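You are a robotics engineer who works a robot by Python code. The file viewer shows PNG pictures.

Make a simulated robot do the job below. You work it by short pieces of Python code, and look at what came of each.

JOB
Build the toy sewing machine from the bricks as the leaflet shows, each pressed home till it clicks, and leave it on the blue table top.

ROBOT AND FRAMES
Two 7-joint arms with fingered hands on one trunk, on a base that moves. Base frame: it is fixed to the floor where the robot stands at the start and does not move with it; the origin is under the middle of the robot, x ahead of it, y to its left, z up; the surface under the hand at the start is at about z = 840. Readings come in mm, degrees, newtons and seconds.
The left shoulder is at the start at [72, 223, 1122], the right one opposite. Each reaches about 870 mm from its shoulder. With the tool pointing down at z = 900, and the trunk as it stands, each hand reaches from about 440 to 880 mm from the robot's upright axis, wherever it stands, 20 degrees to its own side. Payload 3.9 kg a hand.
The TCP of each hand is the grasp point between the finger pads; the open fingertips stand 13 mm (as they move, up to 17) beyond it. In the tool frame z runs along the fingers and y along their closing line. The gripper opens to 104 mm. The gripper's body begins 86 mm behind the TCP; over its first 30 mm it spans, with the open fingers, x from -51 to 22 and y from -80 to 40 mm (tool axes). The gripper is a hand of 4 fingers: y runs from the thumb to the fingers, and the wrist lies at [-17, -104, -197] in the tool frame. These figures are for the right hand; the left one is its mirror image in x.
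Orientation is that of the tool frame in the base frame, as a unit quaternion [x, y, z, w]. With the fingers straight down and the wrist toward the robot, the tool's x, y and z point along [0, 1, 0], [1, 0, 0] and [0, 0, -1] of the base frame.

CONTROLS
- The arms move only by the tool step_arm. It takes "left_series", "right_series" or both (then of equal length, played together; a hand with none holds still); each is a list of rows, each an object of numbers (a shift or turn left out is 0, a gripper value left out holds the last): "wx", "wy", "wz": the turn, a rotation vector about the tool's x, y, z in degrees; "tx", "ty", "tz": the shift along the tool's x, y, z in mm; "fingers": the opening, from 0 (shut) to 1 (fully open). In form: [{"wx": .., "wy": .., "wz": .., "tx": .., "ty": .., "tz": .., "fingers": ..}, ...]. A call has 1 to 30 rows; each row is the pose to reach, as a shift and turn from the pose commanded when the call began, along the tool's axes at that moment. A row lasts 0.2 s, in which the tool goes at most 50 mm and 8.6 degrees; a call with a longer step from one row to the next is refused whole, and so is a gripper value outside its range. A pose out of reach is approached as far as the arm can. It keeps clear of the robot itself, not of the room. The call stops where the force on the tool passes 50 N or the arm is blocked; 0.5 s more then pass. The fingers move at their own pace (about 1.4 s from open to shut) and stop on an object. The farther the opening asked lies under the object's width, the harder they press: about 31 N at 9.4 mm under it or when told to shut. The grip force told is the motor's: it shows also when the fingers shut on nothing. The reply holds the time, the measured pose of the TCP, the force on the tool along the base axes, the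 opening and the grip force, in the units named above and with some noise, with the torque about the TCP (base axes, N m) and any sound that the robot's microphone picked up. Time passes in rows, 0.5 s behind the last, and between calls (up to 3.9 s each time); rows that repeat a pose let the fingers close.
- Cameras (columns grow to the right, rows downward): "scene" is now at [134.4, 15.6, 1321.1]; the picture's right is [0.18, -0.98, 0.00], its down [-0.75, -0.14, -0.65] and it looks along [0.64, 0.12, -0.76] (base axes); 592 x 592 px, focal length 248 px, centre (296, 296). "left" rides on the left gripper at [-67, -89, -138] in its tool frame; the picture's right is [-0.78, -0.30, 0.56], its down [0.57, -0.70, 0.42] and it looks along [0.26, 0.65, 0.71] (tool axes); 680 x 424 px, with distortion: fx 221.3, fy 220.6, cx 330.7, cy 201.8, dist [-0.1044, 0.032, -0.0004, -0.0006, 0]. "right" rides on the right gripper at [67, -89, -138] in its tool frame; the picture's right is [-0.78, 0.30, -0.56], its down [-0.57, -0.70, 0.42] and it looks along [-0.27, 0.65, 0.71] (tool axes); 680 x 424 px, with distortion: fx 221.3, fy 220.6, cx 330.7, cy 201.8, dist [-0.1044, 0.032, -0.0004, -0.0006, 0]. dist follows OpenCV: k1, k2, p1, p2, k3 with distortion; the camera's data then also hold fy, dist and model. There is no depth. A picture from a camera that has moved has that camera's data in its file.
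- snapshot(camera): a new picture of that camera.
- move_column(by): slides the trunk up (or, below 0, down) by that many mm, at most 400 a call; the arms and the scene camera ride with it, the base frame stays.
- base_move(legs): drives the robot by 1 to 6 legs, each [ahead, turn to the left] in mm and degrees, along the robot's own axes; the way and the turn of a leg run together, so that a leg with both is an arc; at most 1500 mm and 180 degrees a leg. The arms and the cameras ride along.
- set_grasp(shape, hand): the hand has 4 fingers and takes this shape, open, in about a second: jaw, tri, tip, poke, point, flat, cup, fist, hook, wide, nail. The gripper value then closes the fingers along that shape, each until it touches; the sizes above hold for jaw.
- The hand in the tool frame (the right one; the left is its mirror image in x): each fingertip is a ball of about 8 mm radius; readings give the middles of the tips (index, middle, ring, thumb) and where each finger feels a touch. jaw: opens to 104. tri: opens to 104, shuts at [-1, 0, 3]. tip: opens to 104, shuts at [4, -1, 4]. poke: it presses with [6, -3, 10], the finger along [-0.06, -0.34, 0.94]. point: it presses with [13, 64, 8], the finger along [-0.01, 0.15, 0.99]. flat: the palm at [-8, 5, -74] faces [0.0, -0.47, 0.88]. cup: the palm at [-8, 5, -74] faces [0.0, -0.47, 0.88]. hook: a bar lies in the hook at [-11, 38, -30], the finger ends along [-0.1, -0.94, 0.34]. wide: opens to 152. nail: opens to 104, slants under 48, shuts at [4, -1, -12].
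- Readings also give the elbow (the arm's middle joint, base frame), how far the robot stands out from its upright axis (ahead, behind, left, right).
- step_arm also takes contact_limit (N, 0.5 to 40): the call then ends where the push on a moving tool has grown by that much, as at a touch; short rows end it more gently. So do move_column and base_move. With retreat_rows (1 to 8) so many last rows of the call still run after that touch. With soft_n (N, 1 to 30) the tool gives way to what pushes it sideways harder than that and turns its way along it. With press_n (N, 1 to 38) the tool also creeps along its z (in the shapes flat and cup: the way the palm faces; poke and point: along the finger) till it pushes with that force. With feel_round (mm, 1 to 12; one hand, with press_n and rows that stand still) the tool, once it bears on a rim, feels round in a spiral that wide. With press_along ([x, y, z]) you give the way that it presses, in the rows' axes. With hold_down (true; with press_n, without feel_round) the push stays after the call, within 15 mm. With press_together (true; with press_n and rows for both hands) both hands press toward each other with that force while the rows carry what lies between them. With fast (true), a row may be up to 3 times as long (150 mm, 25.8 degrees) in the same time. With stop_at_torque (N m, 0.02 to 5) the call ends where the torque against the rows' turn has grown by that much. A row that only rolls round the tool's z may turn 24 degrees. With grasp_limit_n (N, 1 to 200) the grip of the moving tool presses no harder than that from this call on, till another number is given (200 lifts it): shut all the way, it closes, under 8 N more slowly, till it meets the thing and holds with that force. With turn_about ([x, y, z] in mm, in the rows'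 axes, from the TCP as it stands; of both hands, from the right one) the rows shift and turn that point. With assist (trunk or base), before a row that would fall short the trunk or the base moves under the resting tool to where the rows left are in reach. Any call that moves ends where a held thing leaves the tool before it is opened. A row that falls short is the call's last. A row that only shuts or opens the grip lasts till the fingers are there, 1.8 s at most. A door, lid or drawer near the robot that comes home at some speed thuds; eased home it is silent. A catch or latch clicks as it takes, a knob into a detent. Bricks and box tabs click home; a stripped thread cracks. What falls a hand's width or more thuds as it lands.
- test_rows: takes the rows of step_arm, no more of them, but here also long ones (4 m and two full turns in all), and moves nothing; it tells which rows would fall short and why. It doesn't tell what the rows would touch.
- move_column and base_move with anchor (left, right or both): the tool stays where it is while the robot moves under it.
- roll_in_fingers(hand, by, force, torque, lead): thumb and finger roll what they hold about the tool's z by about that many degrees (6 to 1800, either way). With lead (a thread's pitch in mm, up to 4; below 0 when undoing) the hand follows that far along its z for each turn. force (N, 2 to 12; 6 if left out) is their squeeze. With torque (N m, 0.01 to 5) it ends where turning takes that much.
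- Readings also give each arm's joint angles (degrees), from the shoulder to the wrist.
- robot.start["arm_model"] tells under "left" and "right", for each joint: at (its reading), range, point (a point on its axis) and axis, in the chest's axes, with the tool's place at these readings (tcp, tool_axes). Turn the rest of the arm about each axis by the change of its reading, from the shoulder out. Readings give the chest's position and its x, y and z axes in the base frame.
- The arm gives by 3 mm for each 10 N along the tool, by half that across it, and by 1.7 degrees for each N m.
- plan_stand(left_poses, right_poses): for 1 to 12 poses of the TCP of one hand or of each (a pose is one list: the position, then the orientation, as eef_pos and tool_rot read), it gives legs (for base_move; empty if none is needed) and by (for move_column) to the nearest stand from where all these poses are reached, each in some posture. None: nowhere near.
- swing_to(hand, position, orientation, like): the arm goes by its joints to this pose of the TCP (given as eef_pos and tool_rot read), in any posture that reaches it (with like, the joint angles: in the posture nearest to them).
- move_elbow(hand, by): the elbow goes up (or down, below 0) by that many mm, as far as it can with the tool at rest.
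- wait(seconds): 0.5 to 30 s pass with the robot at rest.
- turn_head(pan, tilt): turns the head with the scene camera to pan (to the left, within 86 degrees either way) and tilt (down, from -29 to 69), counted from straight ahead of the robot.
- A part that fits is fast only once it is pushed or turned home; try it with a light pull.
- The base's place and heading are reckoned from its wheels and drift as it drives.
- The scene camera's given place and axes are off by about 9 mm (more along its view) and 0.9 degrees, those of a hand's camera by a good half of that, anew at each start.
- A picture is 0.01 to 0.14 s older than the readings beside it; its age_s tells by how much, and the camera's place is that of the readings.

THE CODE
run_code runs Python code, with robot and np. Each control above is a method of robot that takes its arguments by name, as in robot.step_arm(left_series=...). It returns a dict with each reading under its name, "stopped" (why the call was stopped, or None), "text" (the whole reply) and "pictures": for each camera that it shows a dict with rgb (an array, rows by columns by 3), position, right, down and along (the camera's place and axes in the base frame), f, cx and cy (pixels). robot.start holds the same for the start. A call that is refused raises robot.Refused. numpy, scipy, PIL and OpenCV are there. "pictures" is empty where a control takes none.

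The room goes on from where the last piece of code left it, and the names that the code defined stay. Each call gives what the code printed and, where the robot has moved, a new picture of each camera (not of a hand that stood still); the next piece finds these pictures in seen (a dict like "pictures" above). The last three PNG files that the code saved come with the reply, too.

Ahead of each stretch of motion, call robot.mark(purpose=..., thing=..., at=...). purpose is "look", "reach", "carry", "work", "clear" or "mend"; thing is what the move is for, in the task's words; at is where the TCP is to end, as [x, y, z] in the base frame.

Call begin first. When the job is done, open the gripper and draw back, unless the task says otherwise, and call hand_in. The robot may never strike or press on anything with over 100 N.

Request:
begin()

```text
The code runs in /workdir/runs/start0.
t: 0.0
left_eef_pos: [447.6, 407.7, 1133.5]
left_tool_rot: [0.707, 0.707, 0.0, -0.001]
left_wrist_force: [0.1, 0.4, 0.1]
left_moment: [0.01, 0.0, 0.0]
left_opening: 103.5
left_gripper_force: 0.0
left_shape: jaw
left_fingertips: [[-11.8, 59.4, 3.2], [11.1, 60.1, 3.6], [34.5, 60.9, 0.4], [0.4, -60.5, 1.7]]
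left_joint angles: [6.9, 76.7, 36.3, 125.3, 82.5, -101.4, 28.8]
left_elbow: [113.5, 507.1, 1077.0]
right_eef_pos: [504.0, -23.9, 1070.3]
right_tool_rot: [0.707, 0.707, 0.0, 0.0]
right_wrist_force: [-0.3, 0.5, 0.4]
right_moment: [-0.02, -0.01, 0.02]
right_opening: 103.5
right_gripper_force: 0.1
right_shape: jaw
right_fingertips: [[11.9, 57.9, 2.7], [-10.9, 60.0, 3.9], [-35.0, 58.9, 0.1], [-0.1, -59.7, 1.1]]
right_joint angles: [86.1, 54.9, -52.2, 108.5, -111.1, 95.6, -112.6]
right_elbow: [333.5, -368.6, 1187.1]
trunk travel left (down, up): [-575.0, 365.0]
robot x, y, heading: [-3.1, 4.1, 0.0]
stands out: [582.0, 235.0, 580.0, 437.0]
chest position: [-0.4, 0.4, 1122.5]
chest axes: [[1.0, 0.0, -0.0002], [0.0, 1.0, -0.0001], [0.0002, 0.0001, 1.0]]
head pan, tilt: [10.3, 49.6]
at 0 s; pictures: scene, right, left
```

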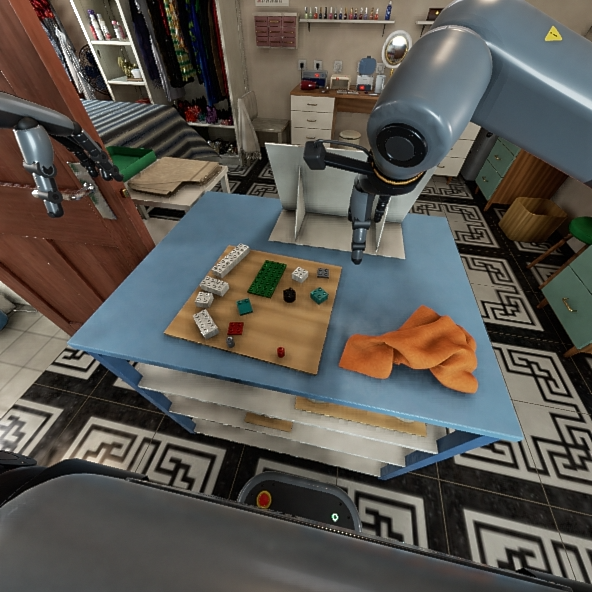

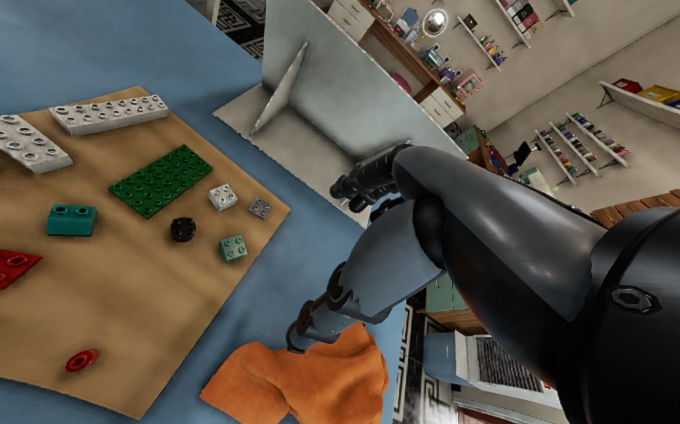

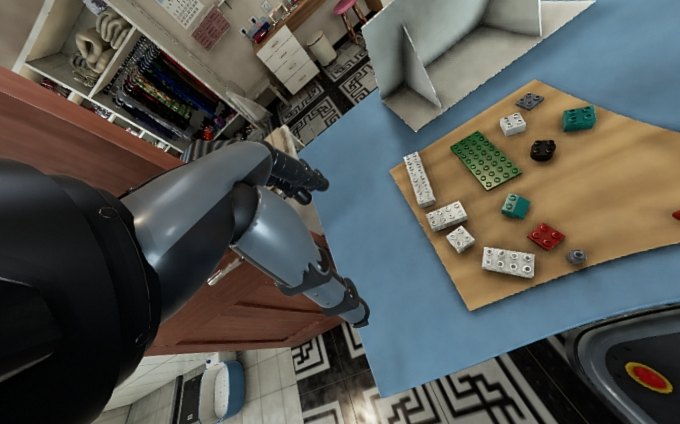

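```python
import numpy as np, cv2, os
from PIL import Image
print(robot.start.keys())
P=robot.start['pictures']
for k,v in P.items():
    print(k,{a:(b if a!='rgb' else b.shape) for a,b in v.items()})
def save(img,name,crop=None,s=1):
    a=img if crop is None else img[crop[1]:crop[3],crop[0]:crop[2]]
    a=cv2.resize(a,None,fx=s,fy=s,interpolation=cv2.INTER_CUBIC)
    Image.fromarray(a).save(name)
save(P['scene']['rgb'],'a.png',(140,120,460,400),4)
save(P['scene']['rgb'],'b.png',None,2)
print(robot.start['arm_model'])
print(os.listdir('.'))
```

```text
dict_keys(['stopped', 'text', 't', 'left_eef_pos', 'left_tool_rot', 'left_wrist_force', 'left_moment', 'left_opening', 'left_gripper_force', 'left_shape', 'left_fingertips', 'left_joint angles', 'left_elbow', 'right_eef_pos', 'right_tool_rot', 'right_wrist_force', 'right_moment', 'right_opening', 'right_gripper_force', 'right_shape', 'right_fingertips', 'right_joint angles', 'right_elbow', 'trunk travel left (down, up)', 'robot x, y, heading', 'stands out', 'chest position', 'chest axes', 'head pan, tilt', 'pictures', 'arm_model'])
scene {'position': array([ 134.4,   15.6, 1321.1]), 'right': array([ 1.793e-01, -9.838e-01,  1.000e-04]), 'down': array([-0.7498, -0.1367, -0.6474]), 'along': array([ 0.6369,  0.116 , -0.7622]), 'f': 248.3, 'cx': 296.0, 'cy': 296.0, 'age_s': 0.032, 'rgb': (592, 592, 3)}
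right {'position': array([ 415.2,   42.3, 1207. ]), 'right': array([ 0.2961, -0.7759,  0.557 ]), 'down': array([-0.701 , -0.5726, -0.4251]), 'along': array([ 0.6488, -0.2647, -0.7135]), 'f': 221.3, 'cx': 330.7, 'cy': 201.8, 'fy': 220.6, 'dist': array([-0.1044,  0.032 , -0.0004, -0.0006,  0.    ]), 'model': 'radial', 'age_s': 0.044, 'rgb': (424, 680, 3)}
left {'position': array([ 359.3,  340.3, 1270.7]), 'right': array([-0.2955, -0.7759, -0.5573]), 'down': array([-0.7022,  0.5719, -0.424 ]), 'along': array([ 0.6478,  0.2661, -0.7139]), 'f': 221.3, 'cx': 330.7, 'cy': 201.8, 'fy': 220.6, 'dist': array([-0.1044,  0.032 , -0.0004, -0.0006,  0.    ]), 'model': 'radial', 'age_s': 0.051, 'rgb': (424, 680, 3)}
{'left': {'at': [6.94, 76.65, 36.33, 125.33, 82.52, -101.4, 28.84], 'range': [[-66.0, 170.0], [-23.0, 147.0], [-147.0, 147.0], [2.0, 144.0], [-164.0, 164.0], [-115.0, 115.0], [-172.0, 172.0]], 'point': [[69.8, 153.4, 0.1], [72.3, 222.9, 0.2], [77.6, 307.2, -19.5], [112.0, 507.2, -45.6], [188.1, 481.1, 33.9], [343.1, 425.4, 208.1], [376.2, 425.4, 164.2]], 'axis': [[0.0, -0.9553, -0.2956], [0.9927, -0.0357, 0.1155], [-0.0614, -0.9719, 0.2272], [0.6719, -0.2086, -0.7106], [-0.5666, 0.4731, -0.6746], [-0.3854, -0.8759, -0.2904], [-0.6019, 0.0, 0.7986]], 'slides': [False, False, False, False, False, False, False], 'tcp': [447.6, 408.6, 11.6], 'tool_axes': [[0.0002, 1.0, 0.0001], [1.0, -0.0002, 0.0001], [0.0001, 0.0001, -1.0]]}, 'right': {'at': [86.11, 54.9, -52.16, 108.49, -111.15, 95.65, -112.61], 'range': [[-66.0, 170.0], [-23.0, 147.0], [-147.0, 147.0], [2.0, 144.0], [-164.0, 164.0], [-115.0, 115.0], [-172.0, 172.0]], 'point': [[69.8, -153.7, 0.1], [90.3, -217.5, 18.4], [158.8, -269.6, 29.6], [334.1, -368.2, 66.8], [388.2, -277.7, 107.6], [399.9, -41.1, 145.0], [433.0, -41.1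, 101.1]], 'axis': [[0.0, -0.9554, 0.2954], [-0.0677, -0.2947, -0.9532], [0.7893, -0.6002, 0.1295], [-0.321, -0.2234, 0.9204], [0.2462, 0.9187, 0.3089], [-0.7371, 0.3844, -0.5557], [0.602, 0.0, -0.7985]], 'slides': [False, False, False, False, False, False, False], 'tcp': [504.4, -24.3, -51.5], 'tool_axes': [[-0.0001, 1.0, -0.0001], [1.0, 0.0001, 0.0002], [0.0002, 0.0, -1.0]]}}
['now.json', '.link', '.new', 'a.png', '.mark', '.shown', 'printed.txt', 'pics', 'b.png']
at 0 s; pictures: a.png, b.png
```

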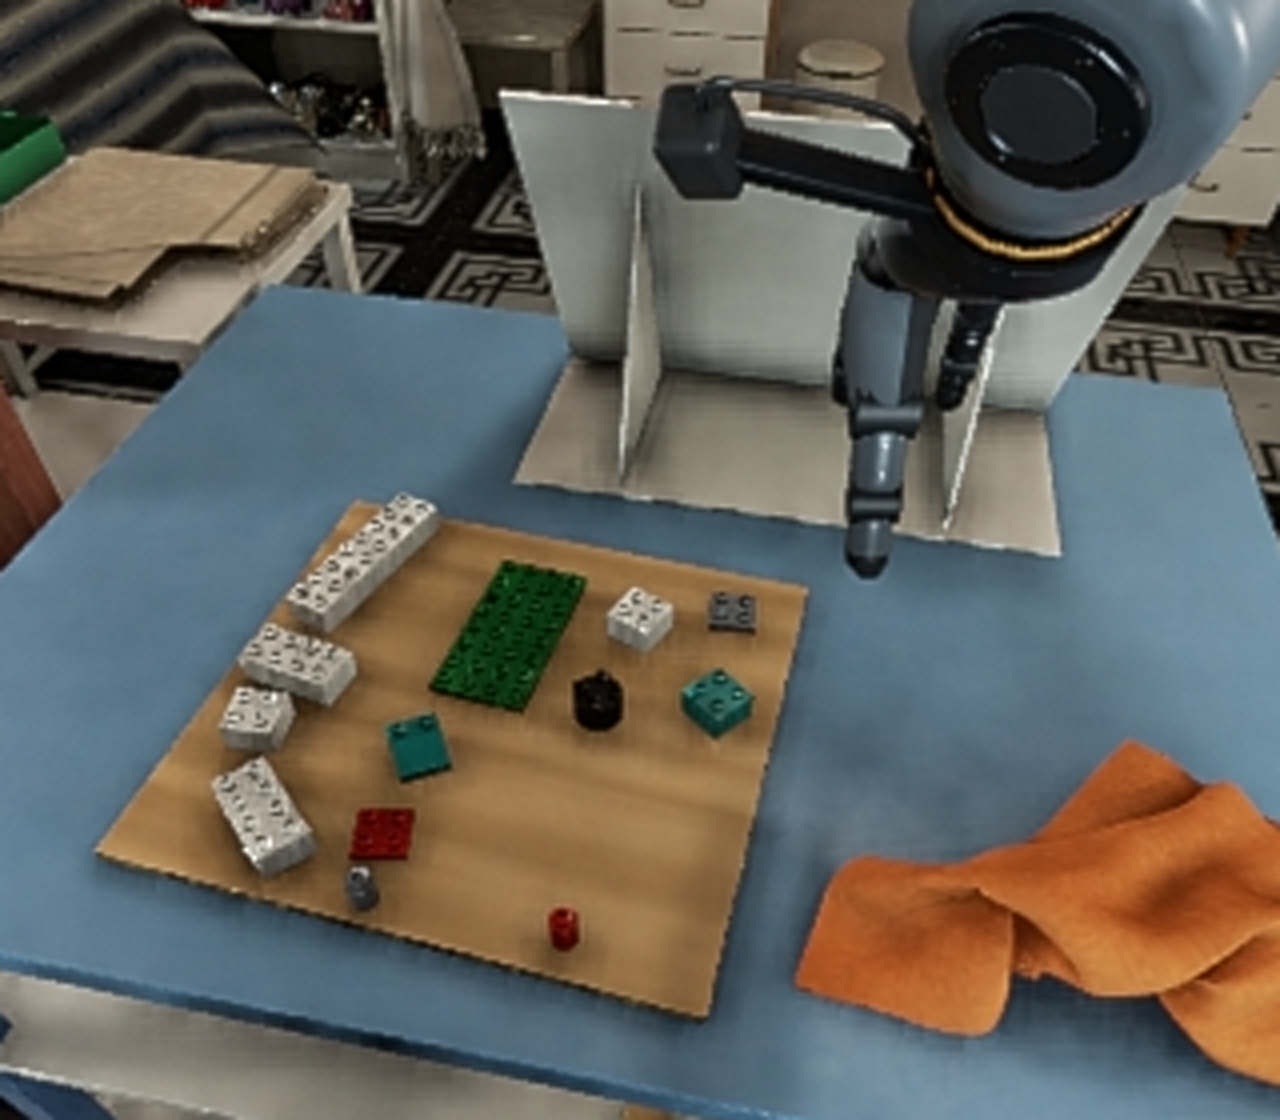

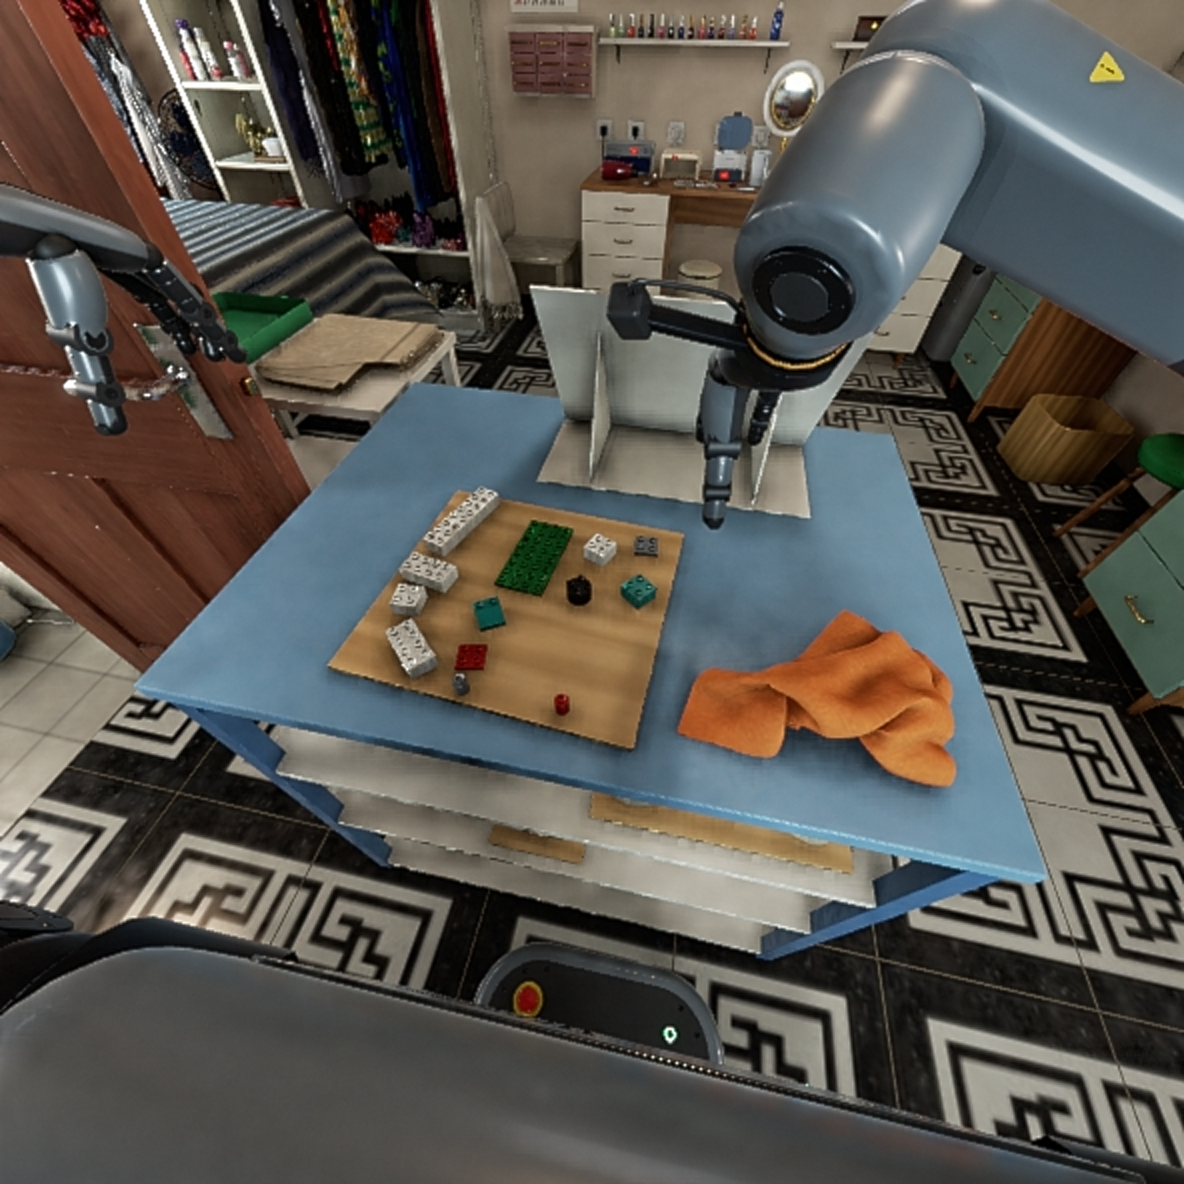

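```python
from scipy.spatial.transform import Rotation as Rot
np.set_printoptions(precision=1,suppress=True,linewidth=160)
def Kof(c):
    return np.array([[c['f'],0,c['cx']],[0,c.get('fy',c['f']),c['cy']],[0,0,1.]]), np.array(c.get('dist',np.zeros(5)),float)
def Rof(c): return np.array([c['right'],c['down'],c['along']])  # rows
def ray(c,u,v):
    K,d=Kof(c)
    p=cv2.undistortPointsIter(np.array([[[u,v]]],float),K,d,None,None,(cv2.TERM_CRITERIA_COUNT|cv2.TERM_CRITERIA_EPS,100,1e-9))[0,0]
    r=Rof(c).T@np.array([p[0],p[1],1.]); return r/np.linalg.norm(r)
def onz(c,u,v,z):
    r=ray(c,u,v); o=np.array(c['position']); return o+r*(z-o[2])/r[2]
def proj(c,X):
    K,d=Kof(c); X=np.atleast_2d(X).astype(float)
    Xc=(X-np.array(c['position']))@Rof(c).T
    return cv2.projectPoints(Xc,np.zeros(3),np.zeros(3),K,d)[0][:,0]
def tri(obs):
    A=np.zeros((3,3));b=np.zeros(3)
    for c,u,v in obs:
        r=ray(c,u,v);M=np.eye(3)-np.outer(r,r);A+=M;b+=M@np.array(c['position'])
    X=np.linalg.solve(A,b)
    return X,[proj(c,X)[0]-[u,v] for c,u,v in obs]
S=P['scene']
for n,(u,v) in dict(tblNL=(138,688),tblNR=(1045,878),tblFL=(414,383),tblFR=(892,435),bNL=(329,665),bNR=(634,747),bFR=(684,534),bFL=(458,491),sNL=(537,482),sNR=(810,517),sFL=(565,420),sFR=(805,445)).items():
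    print(n,onz(S,u/2,v/2,840))
print(tri([(S,531/2,287/2),(P['left'],362,23)]))
print(tri([(S,684/2,534/2),(P['left'],536,80),(P['right'],291,209)]))
print(tri([(S,634/2,747/2),(P['right'],139,420)]))
print(tri([(S,329/2,665/2),(P['left'],470,310)]))
print(tri([(S,537/2,482/2),(P['left'],416,132),(P['right'],213,114)]))
def topview(c,z,x0,x1,y0,y1,s=3):
    # image: up = +x, left = +y
    xs=np.arange(x1,x0,-1/s);ys=np.arange(y1,y0,-1/s)
    X,Y=np.meshgrid(xs,ys,indexing='ij')
    pts=np.stack([X.ravel(),Y.ravel(),np.full(X.size,z)],1)
    K,d=Kof(c)
    Xc=(pts-np.array(c['position']))@Rof(c).T
    x=Xc[:,0]/Xc[:,2];y=Xc[:,1]/Xc[:,2];r2=x*x+y*y
    k=1+d[0]*r2+d[1]*r2*r2
    xd=x*k+2*d[2]*x*y+d[3]*(r2+2*x*x); yd=y*k+d[2]*(r2+2*y*y)+2*d[3]*x*y
    u=K[0,0]*xd+K[0,2];v=K[1,1]*yd+K[1,2]
    u[Xc[:,2]<1]=-10
    return cv2.remap(c['rgb'],u.reshape(X.shape).astype(np.float32),v.reshape(X.shape).astype(np.float32),cv2.INTER_CUBIC)
Image.fromarray(topview(S,840,250,1100,-500,650,1)).save('a.png')
save(P['left']['rgb'],'b.png',(380,60,680,320),4)
save(P['right']['rgb'],'c.png',(0,70,300,400),4)
```

```text
tblNL [312.2 551.7 840. ]
tblNR [ 290.7 -349.   840. ]
tblFL [1006.9  532.4  840. ]
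tblFR [ 982.1 -359.9  840. ]
bNL [376.6 361.8 840. ]
bNR [343.   10.7 840. ]
bFR [665.3 -19.6 840. ]
bFL [699.8 327.9 840. ]
sNL [743.3 214.  840. ]
sNR [ 734.6 -198.2  840. ]
sFL [927.5 209.5 840. ]
sFR [ 923.5 -208.3  840. ]
(array([ 801.9,  213.7, 1103.6]), [array([ 0.1, -3.9]), array([2.5, 4.5])])
(array([677. , -21.9, 835.4]), [array([ 0.8, -1.5]), array([1.9, 3.5]), array([ 0.8, -1.7])])
(array([335.9,  10.9, 856.4]), [array([-0.,  0.]), array([0.1, 0. ])])
(array([381.6, 358.3, 840.5]), [array([ 2.4, -1.7]), array([0.2, 4.1])])
(array([762.3, 219.4, 833.3]), [array([ 0. , -2.1]), array([1.8, 3.5]), array([ 1.9, -0.6])])
at 0 s; pictures: a.png, b.png, c.png
```

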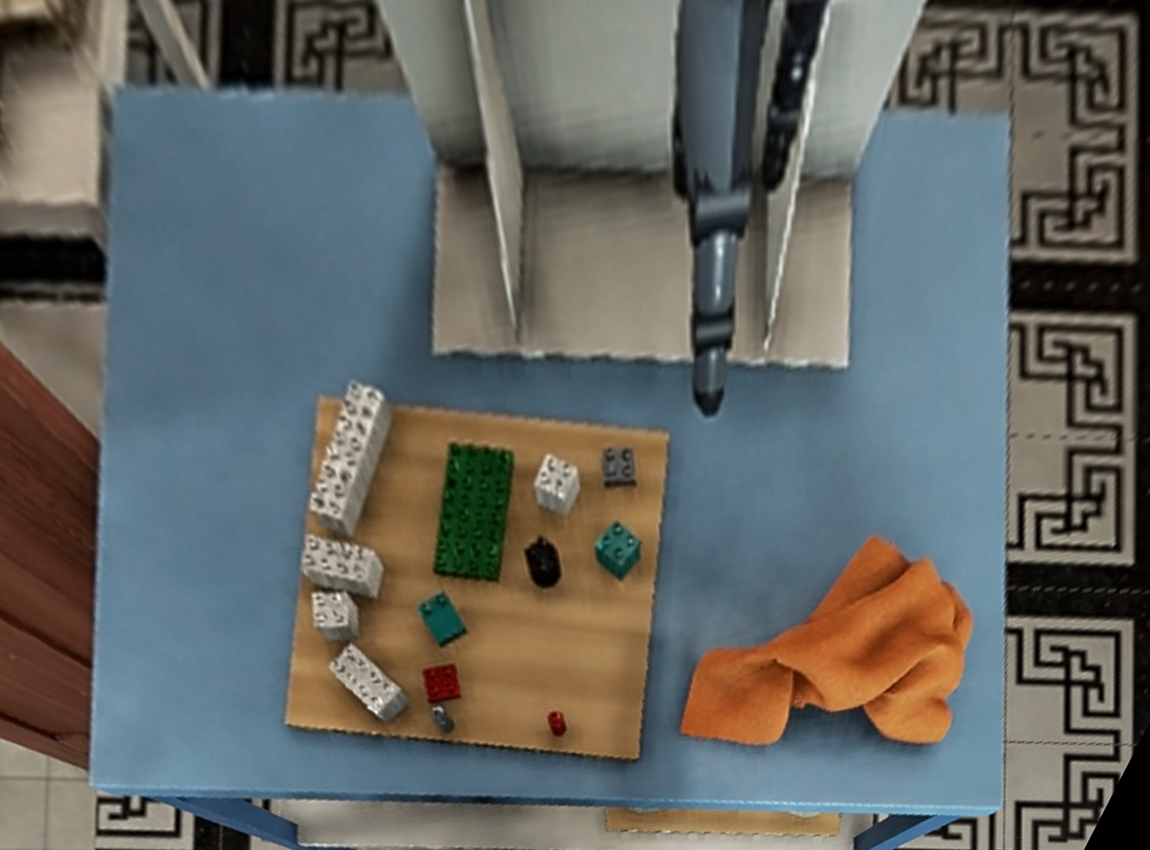

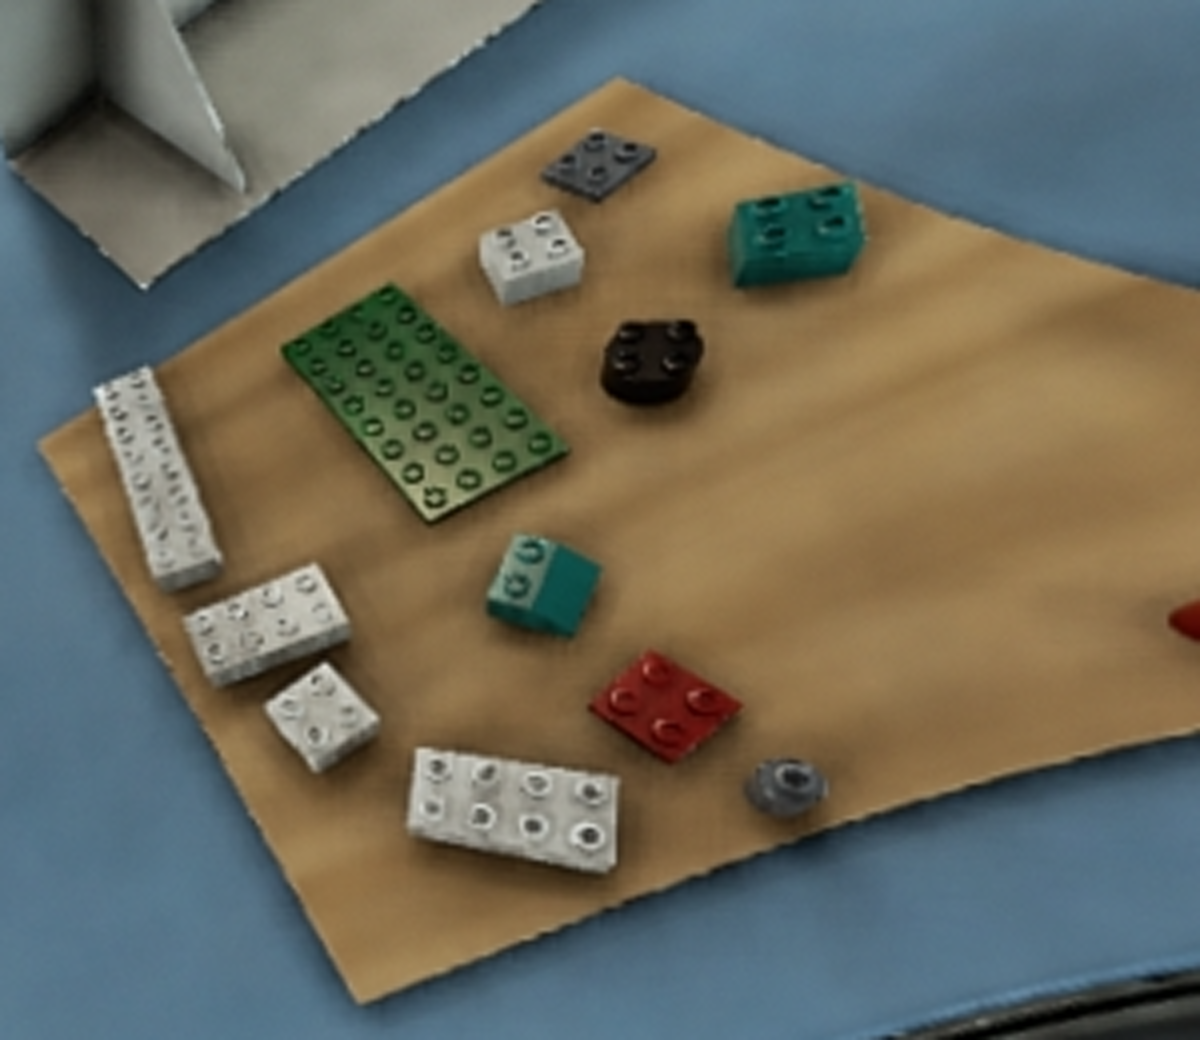

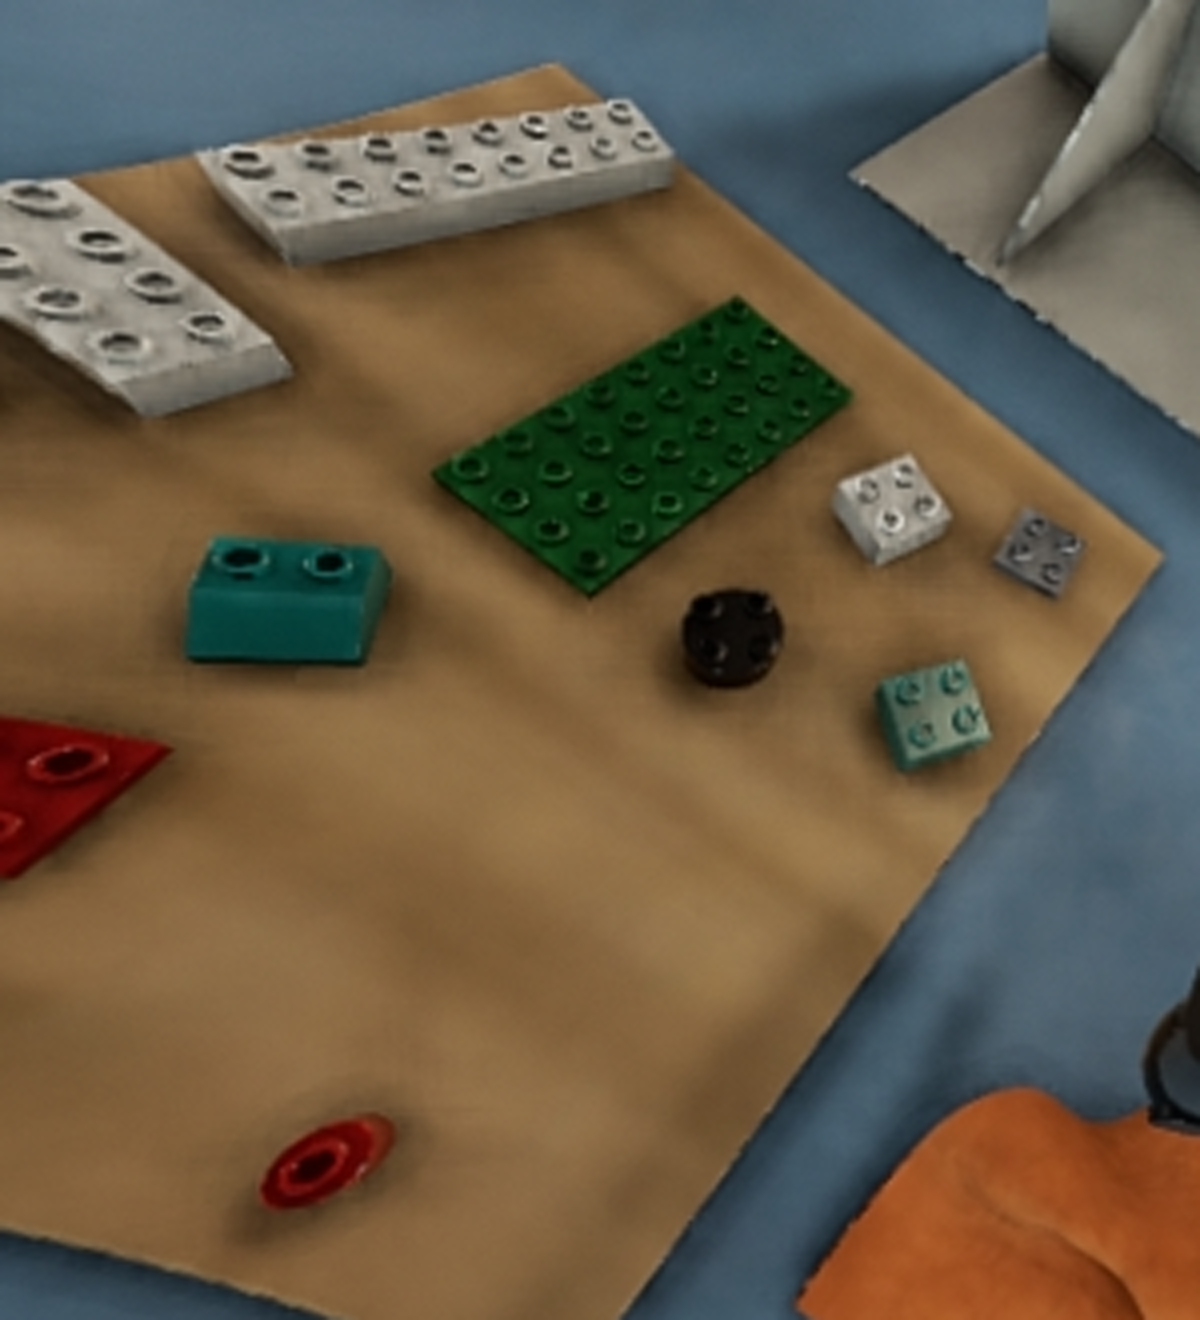

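```python
def grid(img,x1,y1,s,step=500,x0=None,y0=None):
    img=img.copy();H,W=img.shape[:2]
    for x in np.arange(-5000,5001,step):
        r=int((x1-x)*s)
        if 0<=r<H: cv2.line(img,(0,r),(W,r),(255,255,0),1);cv2.putText(img,str(x),(2,r-2),0,0.45,(255,0,255),1)
        c=int((y1-x)*s)
        if 0<=c<W: cv2.line(img,(c,0),(c,H),(255,255,0),1);cv2.putText(img,str(x),(c+2,12),0,0.45,(255,0,255),1)
    return img
Image.fromarray(grid(topview(S,0,-500,3500,-2200,1800,0.28),3500,1800,0.28)).save('a.png')
Image.fromarray(grid(topview(P['right'],0,-500,3500,-2200,1800,0.28),3500,1800,0.28)).save('b.png')
```

```text
at 0 s; pictures: a.png, b.png
```

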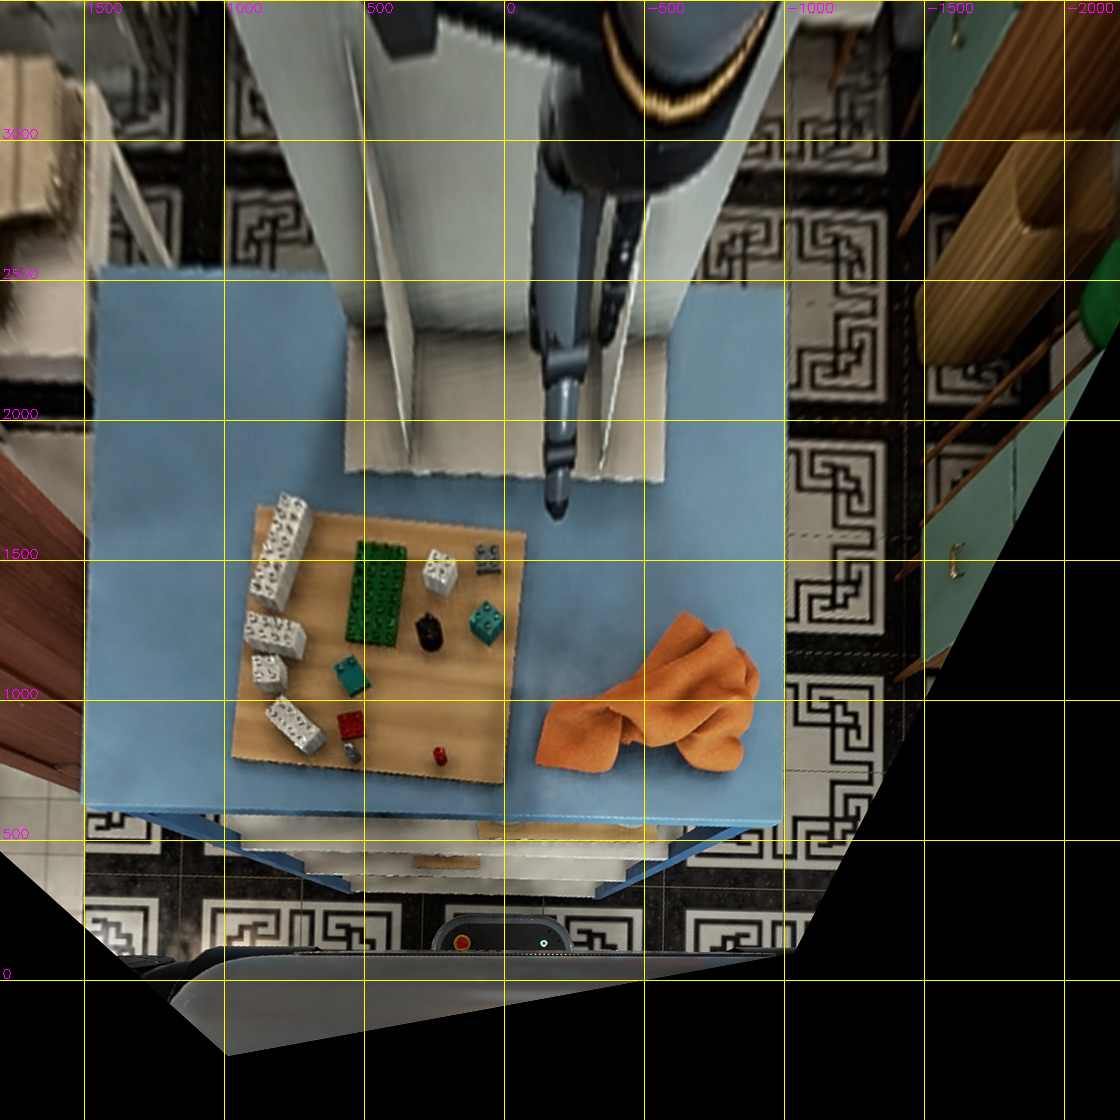

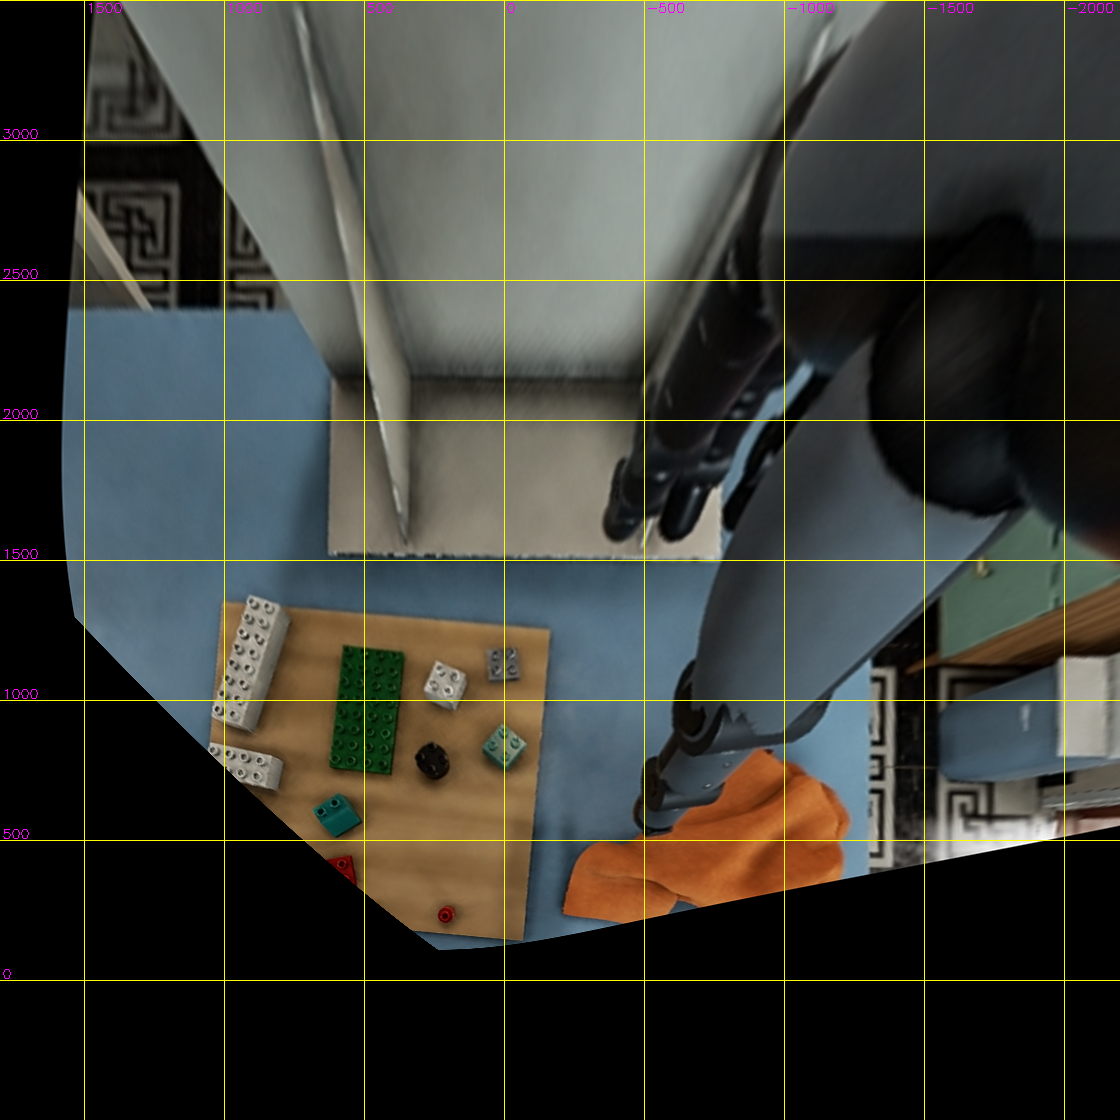

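```python
robot.mark(purpose="look",thing="the way round the table to the leaflet",at=[504,-24,1070])
r=robot.turn_head(pan=-80,tilt=50)
print(r['text'])
c=robot.snapshot(camera='scene')['pictures']['scene']
save(c['rgb'],'a.png',None,2)
Image.fromarray(grid(topview(c,0,-1500,2000,-2200,800,0.3),2000,800,0.3)).save('b.png')
```

```text
t: 2.0
left_eef_pos: [447.6, 407.7, 1133.5]
left_tool_rot: [0.707, 0.707, 0.0, -0.001]
left_wrist_force: [-0.1, -0.3, -0.6]
left_moment: [0.0, -0.01, 0.01]
left_opening: 103.5
left_gripper_force: 0.1
left_shape: jaw
left_fingertips: [[-11.8, 59.4, 3.2], [11.1, 60.1, 3.6], [34.5, 60.9, 0.4], [0.4, -60.5, 1.7]]
left_joint angles: [6.9, 76.7, 36.3, 125.3, 82.5, -101.4, 28.8]
left_elbow: [113.5, 507.1, 1077.0]
right_eef_pos: [503.9, -23.9, 1070.3]
right_tool_rot: [0.707, 0.707, 0.0, 0.0]
right_wrist_force: [-0.7, 0.1, 0.4]
right_moment: [0.0, -0.01, 0.01]
right_opening: 103.5
right_gripper_force: 0.1
right_shape: jaw
right_fingertips: [[11.9, 57.9, 2.7], [-10.9, 60.0, 3.9], [-35.0, 58.9, 0.1], [-0.1, -59.7, 1.1]]
right_joint angles: [86.1, 54.9, -52.2, 108.5, -111.1, 95.6, -112.6]
right_elbow: [333.5, -368.6, 1187.1]
trunk travel left (down, up): [-575.0, 365.0]
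robot x, y, heading: [-3.1, 4.1, 0.0]
stands out: [582.0, 235.0, 580.0, 437.0]
chest position: [-0.4, 0.4, 1122.5]
chest axes: [[1.0, 0.0, -0.0001], [0.0, 1.0, -0.0001], [0.0001, 0.0001, 1.0]]
head pan, tilt: [-79.8, 50.0]
at 2 s; pictures: scene, a.png, b.png
```

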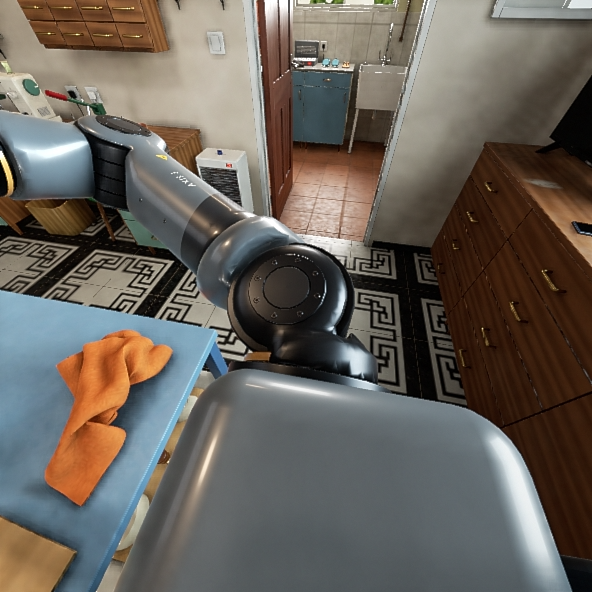

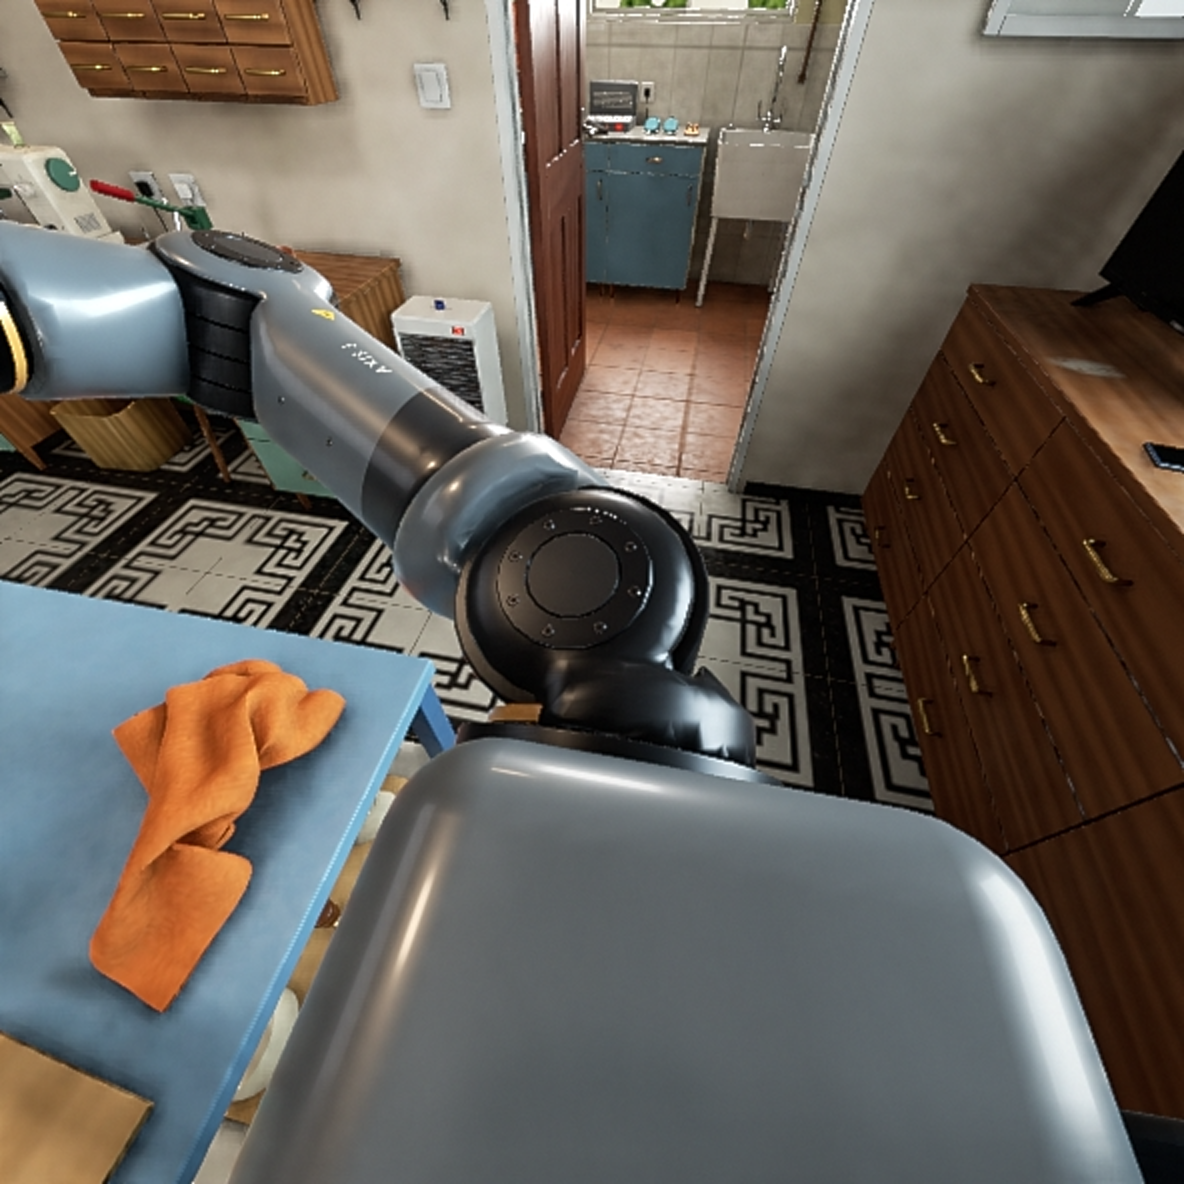

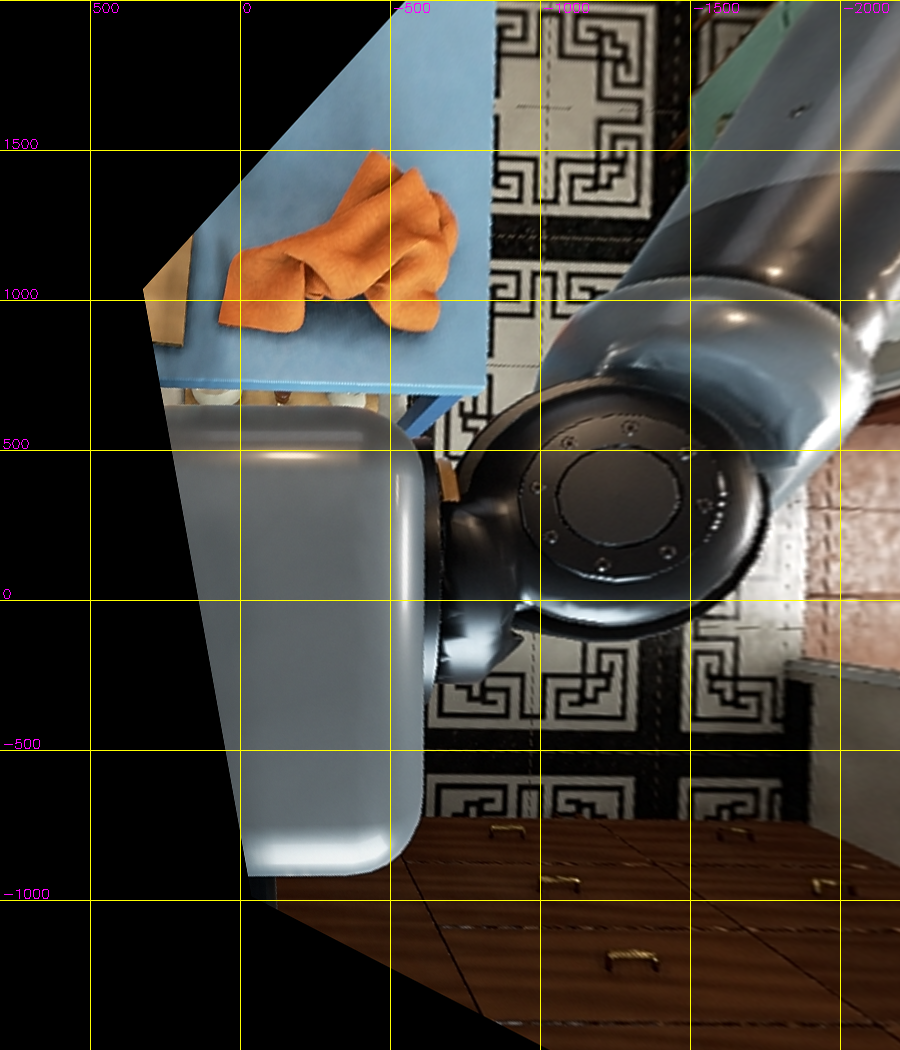

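```python
robot.mark(purpose="look",thing="the leaflet",at=[890,-770,1270])
r=robot.turn_head(pan=10,tilt=50)
r=robot.move_column(by=200)
print(r['stopped'],r['right_eef_pos'],r['left_elbow'])
r=robot.base_move(legs=[[-100,-90],[360,0],[707,90]])
print(r['text'])
c=robot.snapshot(camera='scene')['pictures']['scene']
Image.fromarray(grid(topview(c,0,0,3000,-2000,1000,0.3),3000,1000,0.3)).save('b.png')
```

```text
None [503.1, -22.7, 1269.9] [113.0, 507.7, 1274.8]
t: 17.6
left_eef_pos: [858.5, -374.4, 1332.6]
left_tool_rot: [0.717, 0.697, 0.0, 0.0]
left_wrist_force: [0.4, -0.1, -0.3]
left_moment: [0.05, 0.01, 0.02]
left_opening: 103.5
left_gripper_force: 0.0
left_shape: jaw
left_fingertips: [[-11.8, 59.4, 3.2], [11.1, 60.1, 3.6], [34.5, 60.9, 0.4], [0.4, -60.5, 1.7]]
left_joint angles: [7.0, 76.8, 36.3, 125.2, 82.6, -101.4, 28.8]
left_elbow: [524.2, -265.0, 1276.6]
right_eef_pos: [902.9, -808.9, 1270.1]
right_tool_rot: [0.717, 0.697, 0.0, 0.0]
right_wrist_force: [0.7, -0.3, 0.4]
right_moment: [-0.01, 0.05, -0.01]
right_opening: 103.5
right_gripper_force: 0.1
right_shape: jaw
right_fingertips: [[11.9, 57.9, 2.7], [-10.9, 60.0, 3.9], [-34.9, 60.3, -0.3], [-0.1, -59.7, 1.1]]
right_joint angles: [86.2, 54.9, -52.1, 108.4, -111.1, 95.7, -112.7]
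right_elbow: [722.2, -1149.8, 1385.9]
trunk travel left (down, up): [-775.0, 165.0]
robot x, y, heading: [398.1, -771.4, -1.5]
stands out: [583.0, 242.0, 580.0, 437.0]
chest position: [398.5, -770.8, 1320.9]
chest axes: [[0.9996, -0.028, -0.0007], [0.028, 0.9996, -0.0003], [0.0008, 0.0003, 1.0]]
head pan, tilt: [10.0, 50.0]
cut short: leg 3
at 18 s; pictures: scene, right, left, b.png
```

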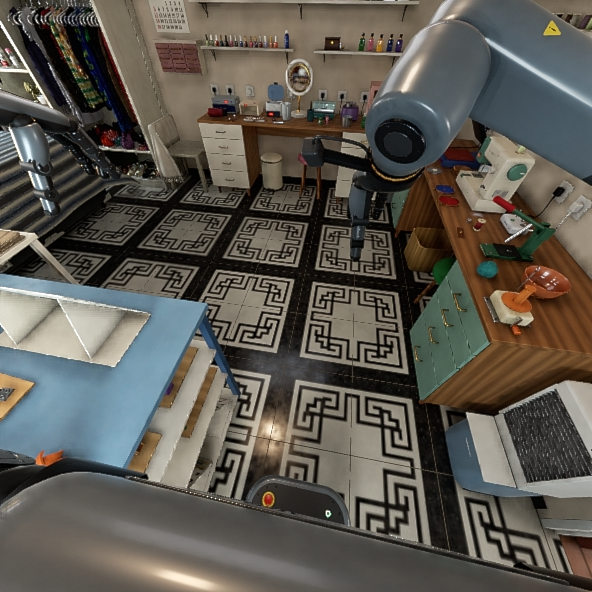

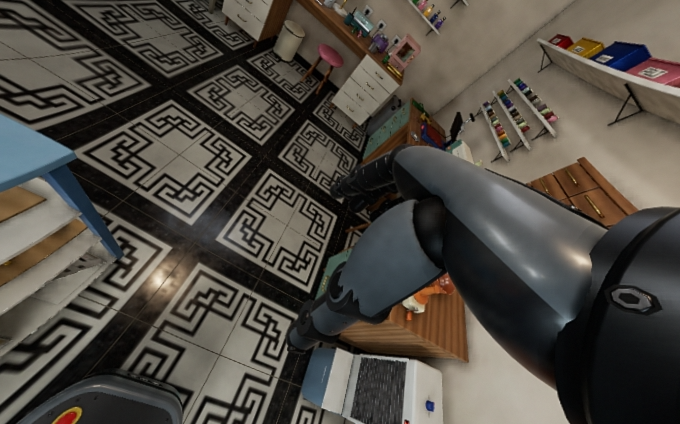

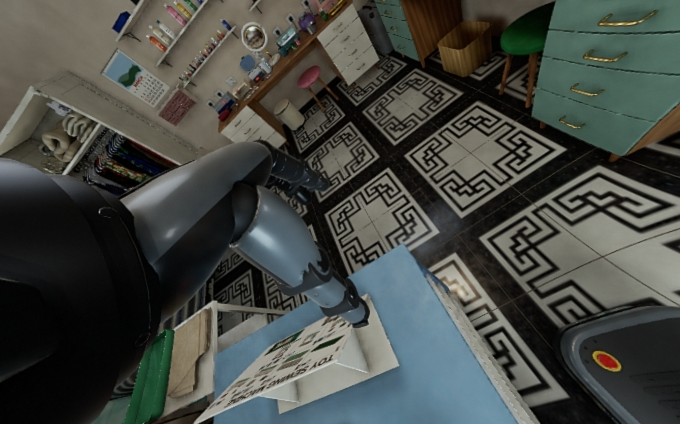

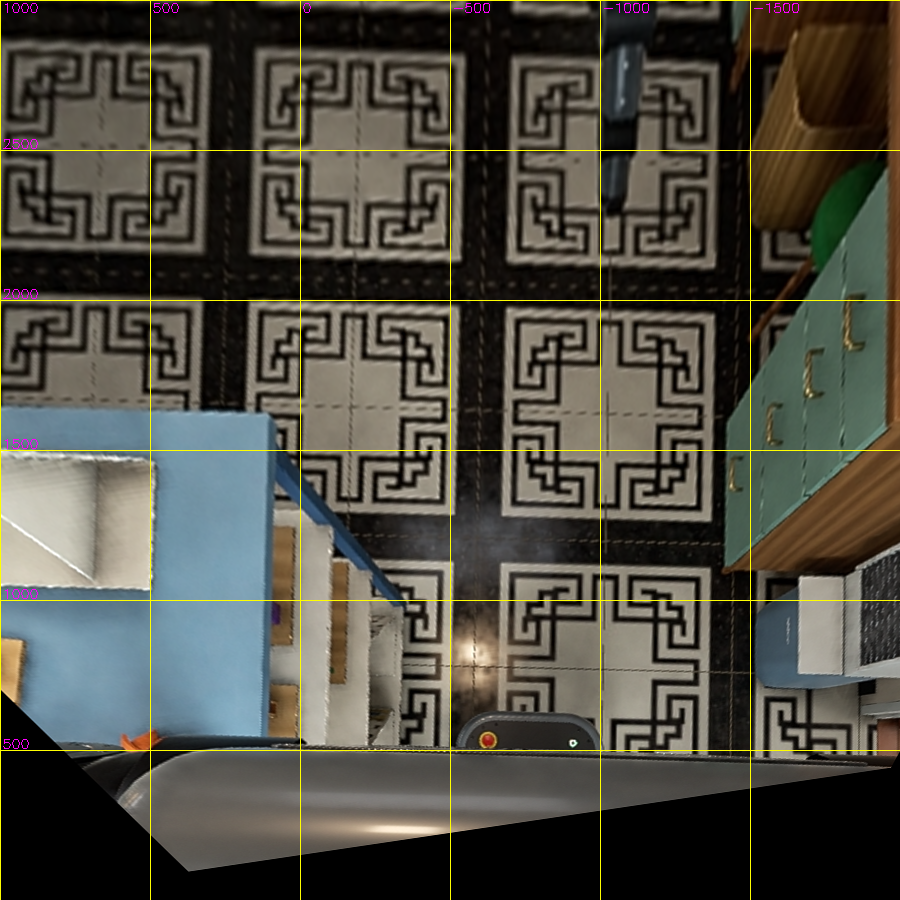

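```python
print(r['stopped'])
robot.mark(purpose="look",thing="the leaflet",at=[990,50,1270])
r=robot.base_move(legs=[[760,3],[583,133.5]])
print(r['stopped']);print(r['text'])
c=robot.snapshot(camera='scene')['pictures']['scene']
save(c['rgb'],'a.png',None,2)
```

```text
None
None
t: 27.2
left_eef_pos: [729.6, -302.3, 1334.3]
left_tool_rot: [-0.374, 0.928, 0.0, 0.001]
left_wrist_force: [-0.7, 0.0, 0.5]
left_moment: [-0.03, 0.0, 0.01]
left_opening: 103.5
left_gripper_force: 0.0
left_shape: jaw
left_fingertips: [[-11.8, 59.4, 3.2], [11.1, 60.1, 3.6], [34.5, 60.9, 0.4], [0.4, -60.5, 1.7]]
left_joint angles: [7.0, 76.8, 36.3, 125.2, 82.6, -101.4, 28.8]
left_elbow: [889.1, -613.5, 1278.5]
right_eef_pos: [1001.6, 39.1, 1270.6]
right_tool_rot: [-0.374, 0.927, 0.0, 0.0]
right_wrist_force: [0.0, -0.4, 0.1]
right_moment: [-0.02, -0.01, 0.03]
right_opening: 103.5
right_gripper_force: 0.1
right_shape: jaw
right_fingertips: [[11.9, 57.9, 2.7], [-10.9, 60.0, 3.9], [-34.9, 60.3, -0.3], [-0.1, -59.7, 1.1]]
right_joint angles: [86.2, 54.8, -52.2, 108.3, -111.1, 95.7, -112.6]
right_elbow: [1364.7, 156.4, 1387.4]
trunk travel left (down, up): [-775.0, 165.0]
robot x, y, heading: [1336.6, -340.1, 134.0]
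stands out: [582.0, 244.0, 580.0, 436.0]
chest position: [1333.6, -342.0, 1322.3]
chest axes: [[-0.694, 0.7199, -0.0003], [-0.7199, -0.694, -0.0003], [-0.0005, 0.0, 1.0]]
head pan, tilt: [10.0, 50.0]
cut short: leg 2
at 27 s; pictures: scene, right, left, a.png
```

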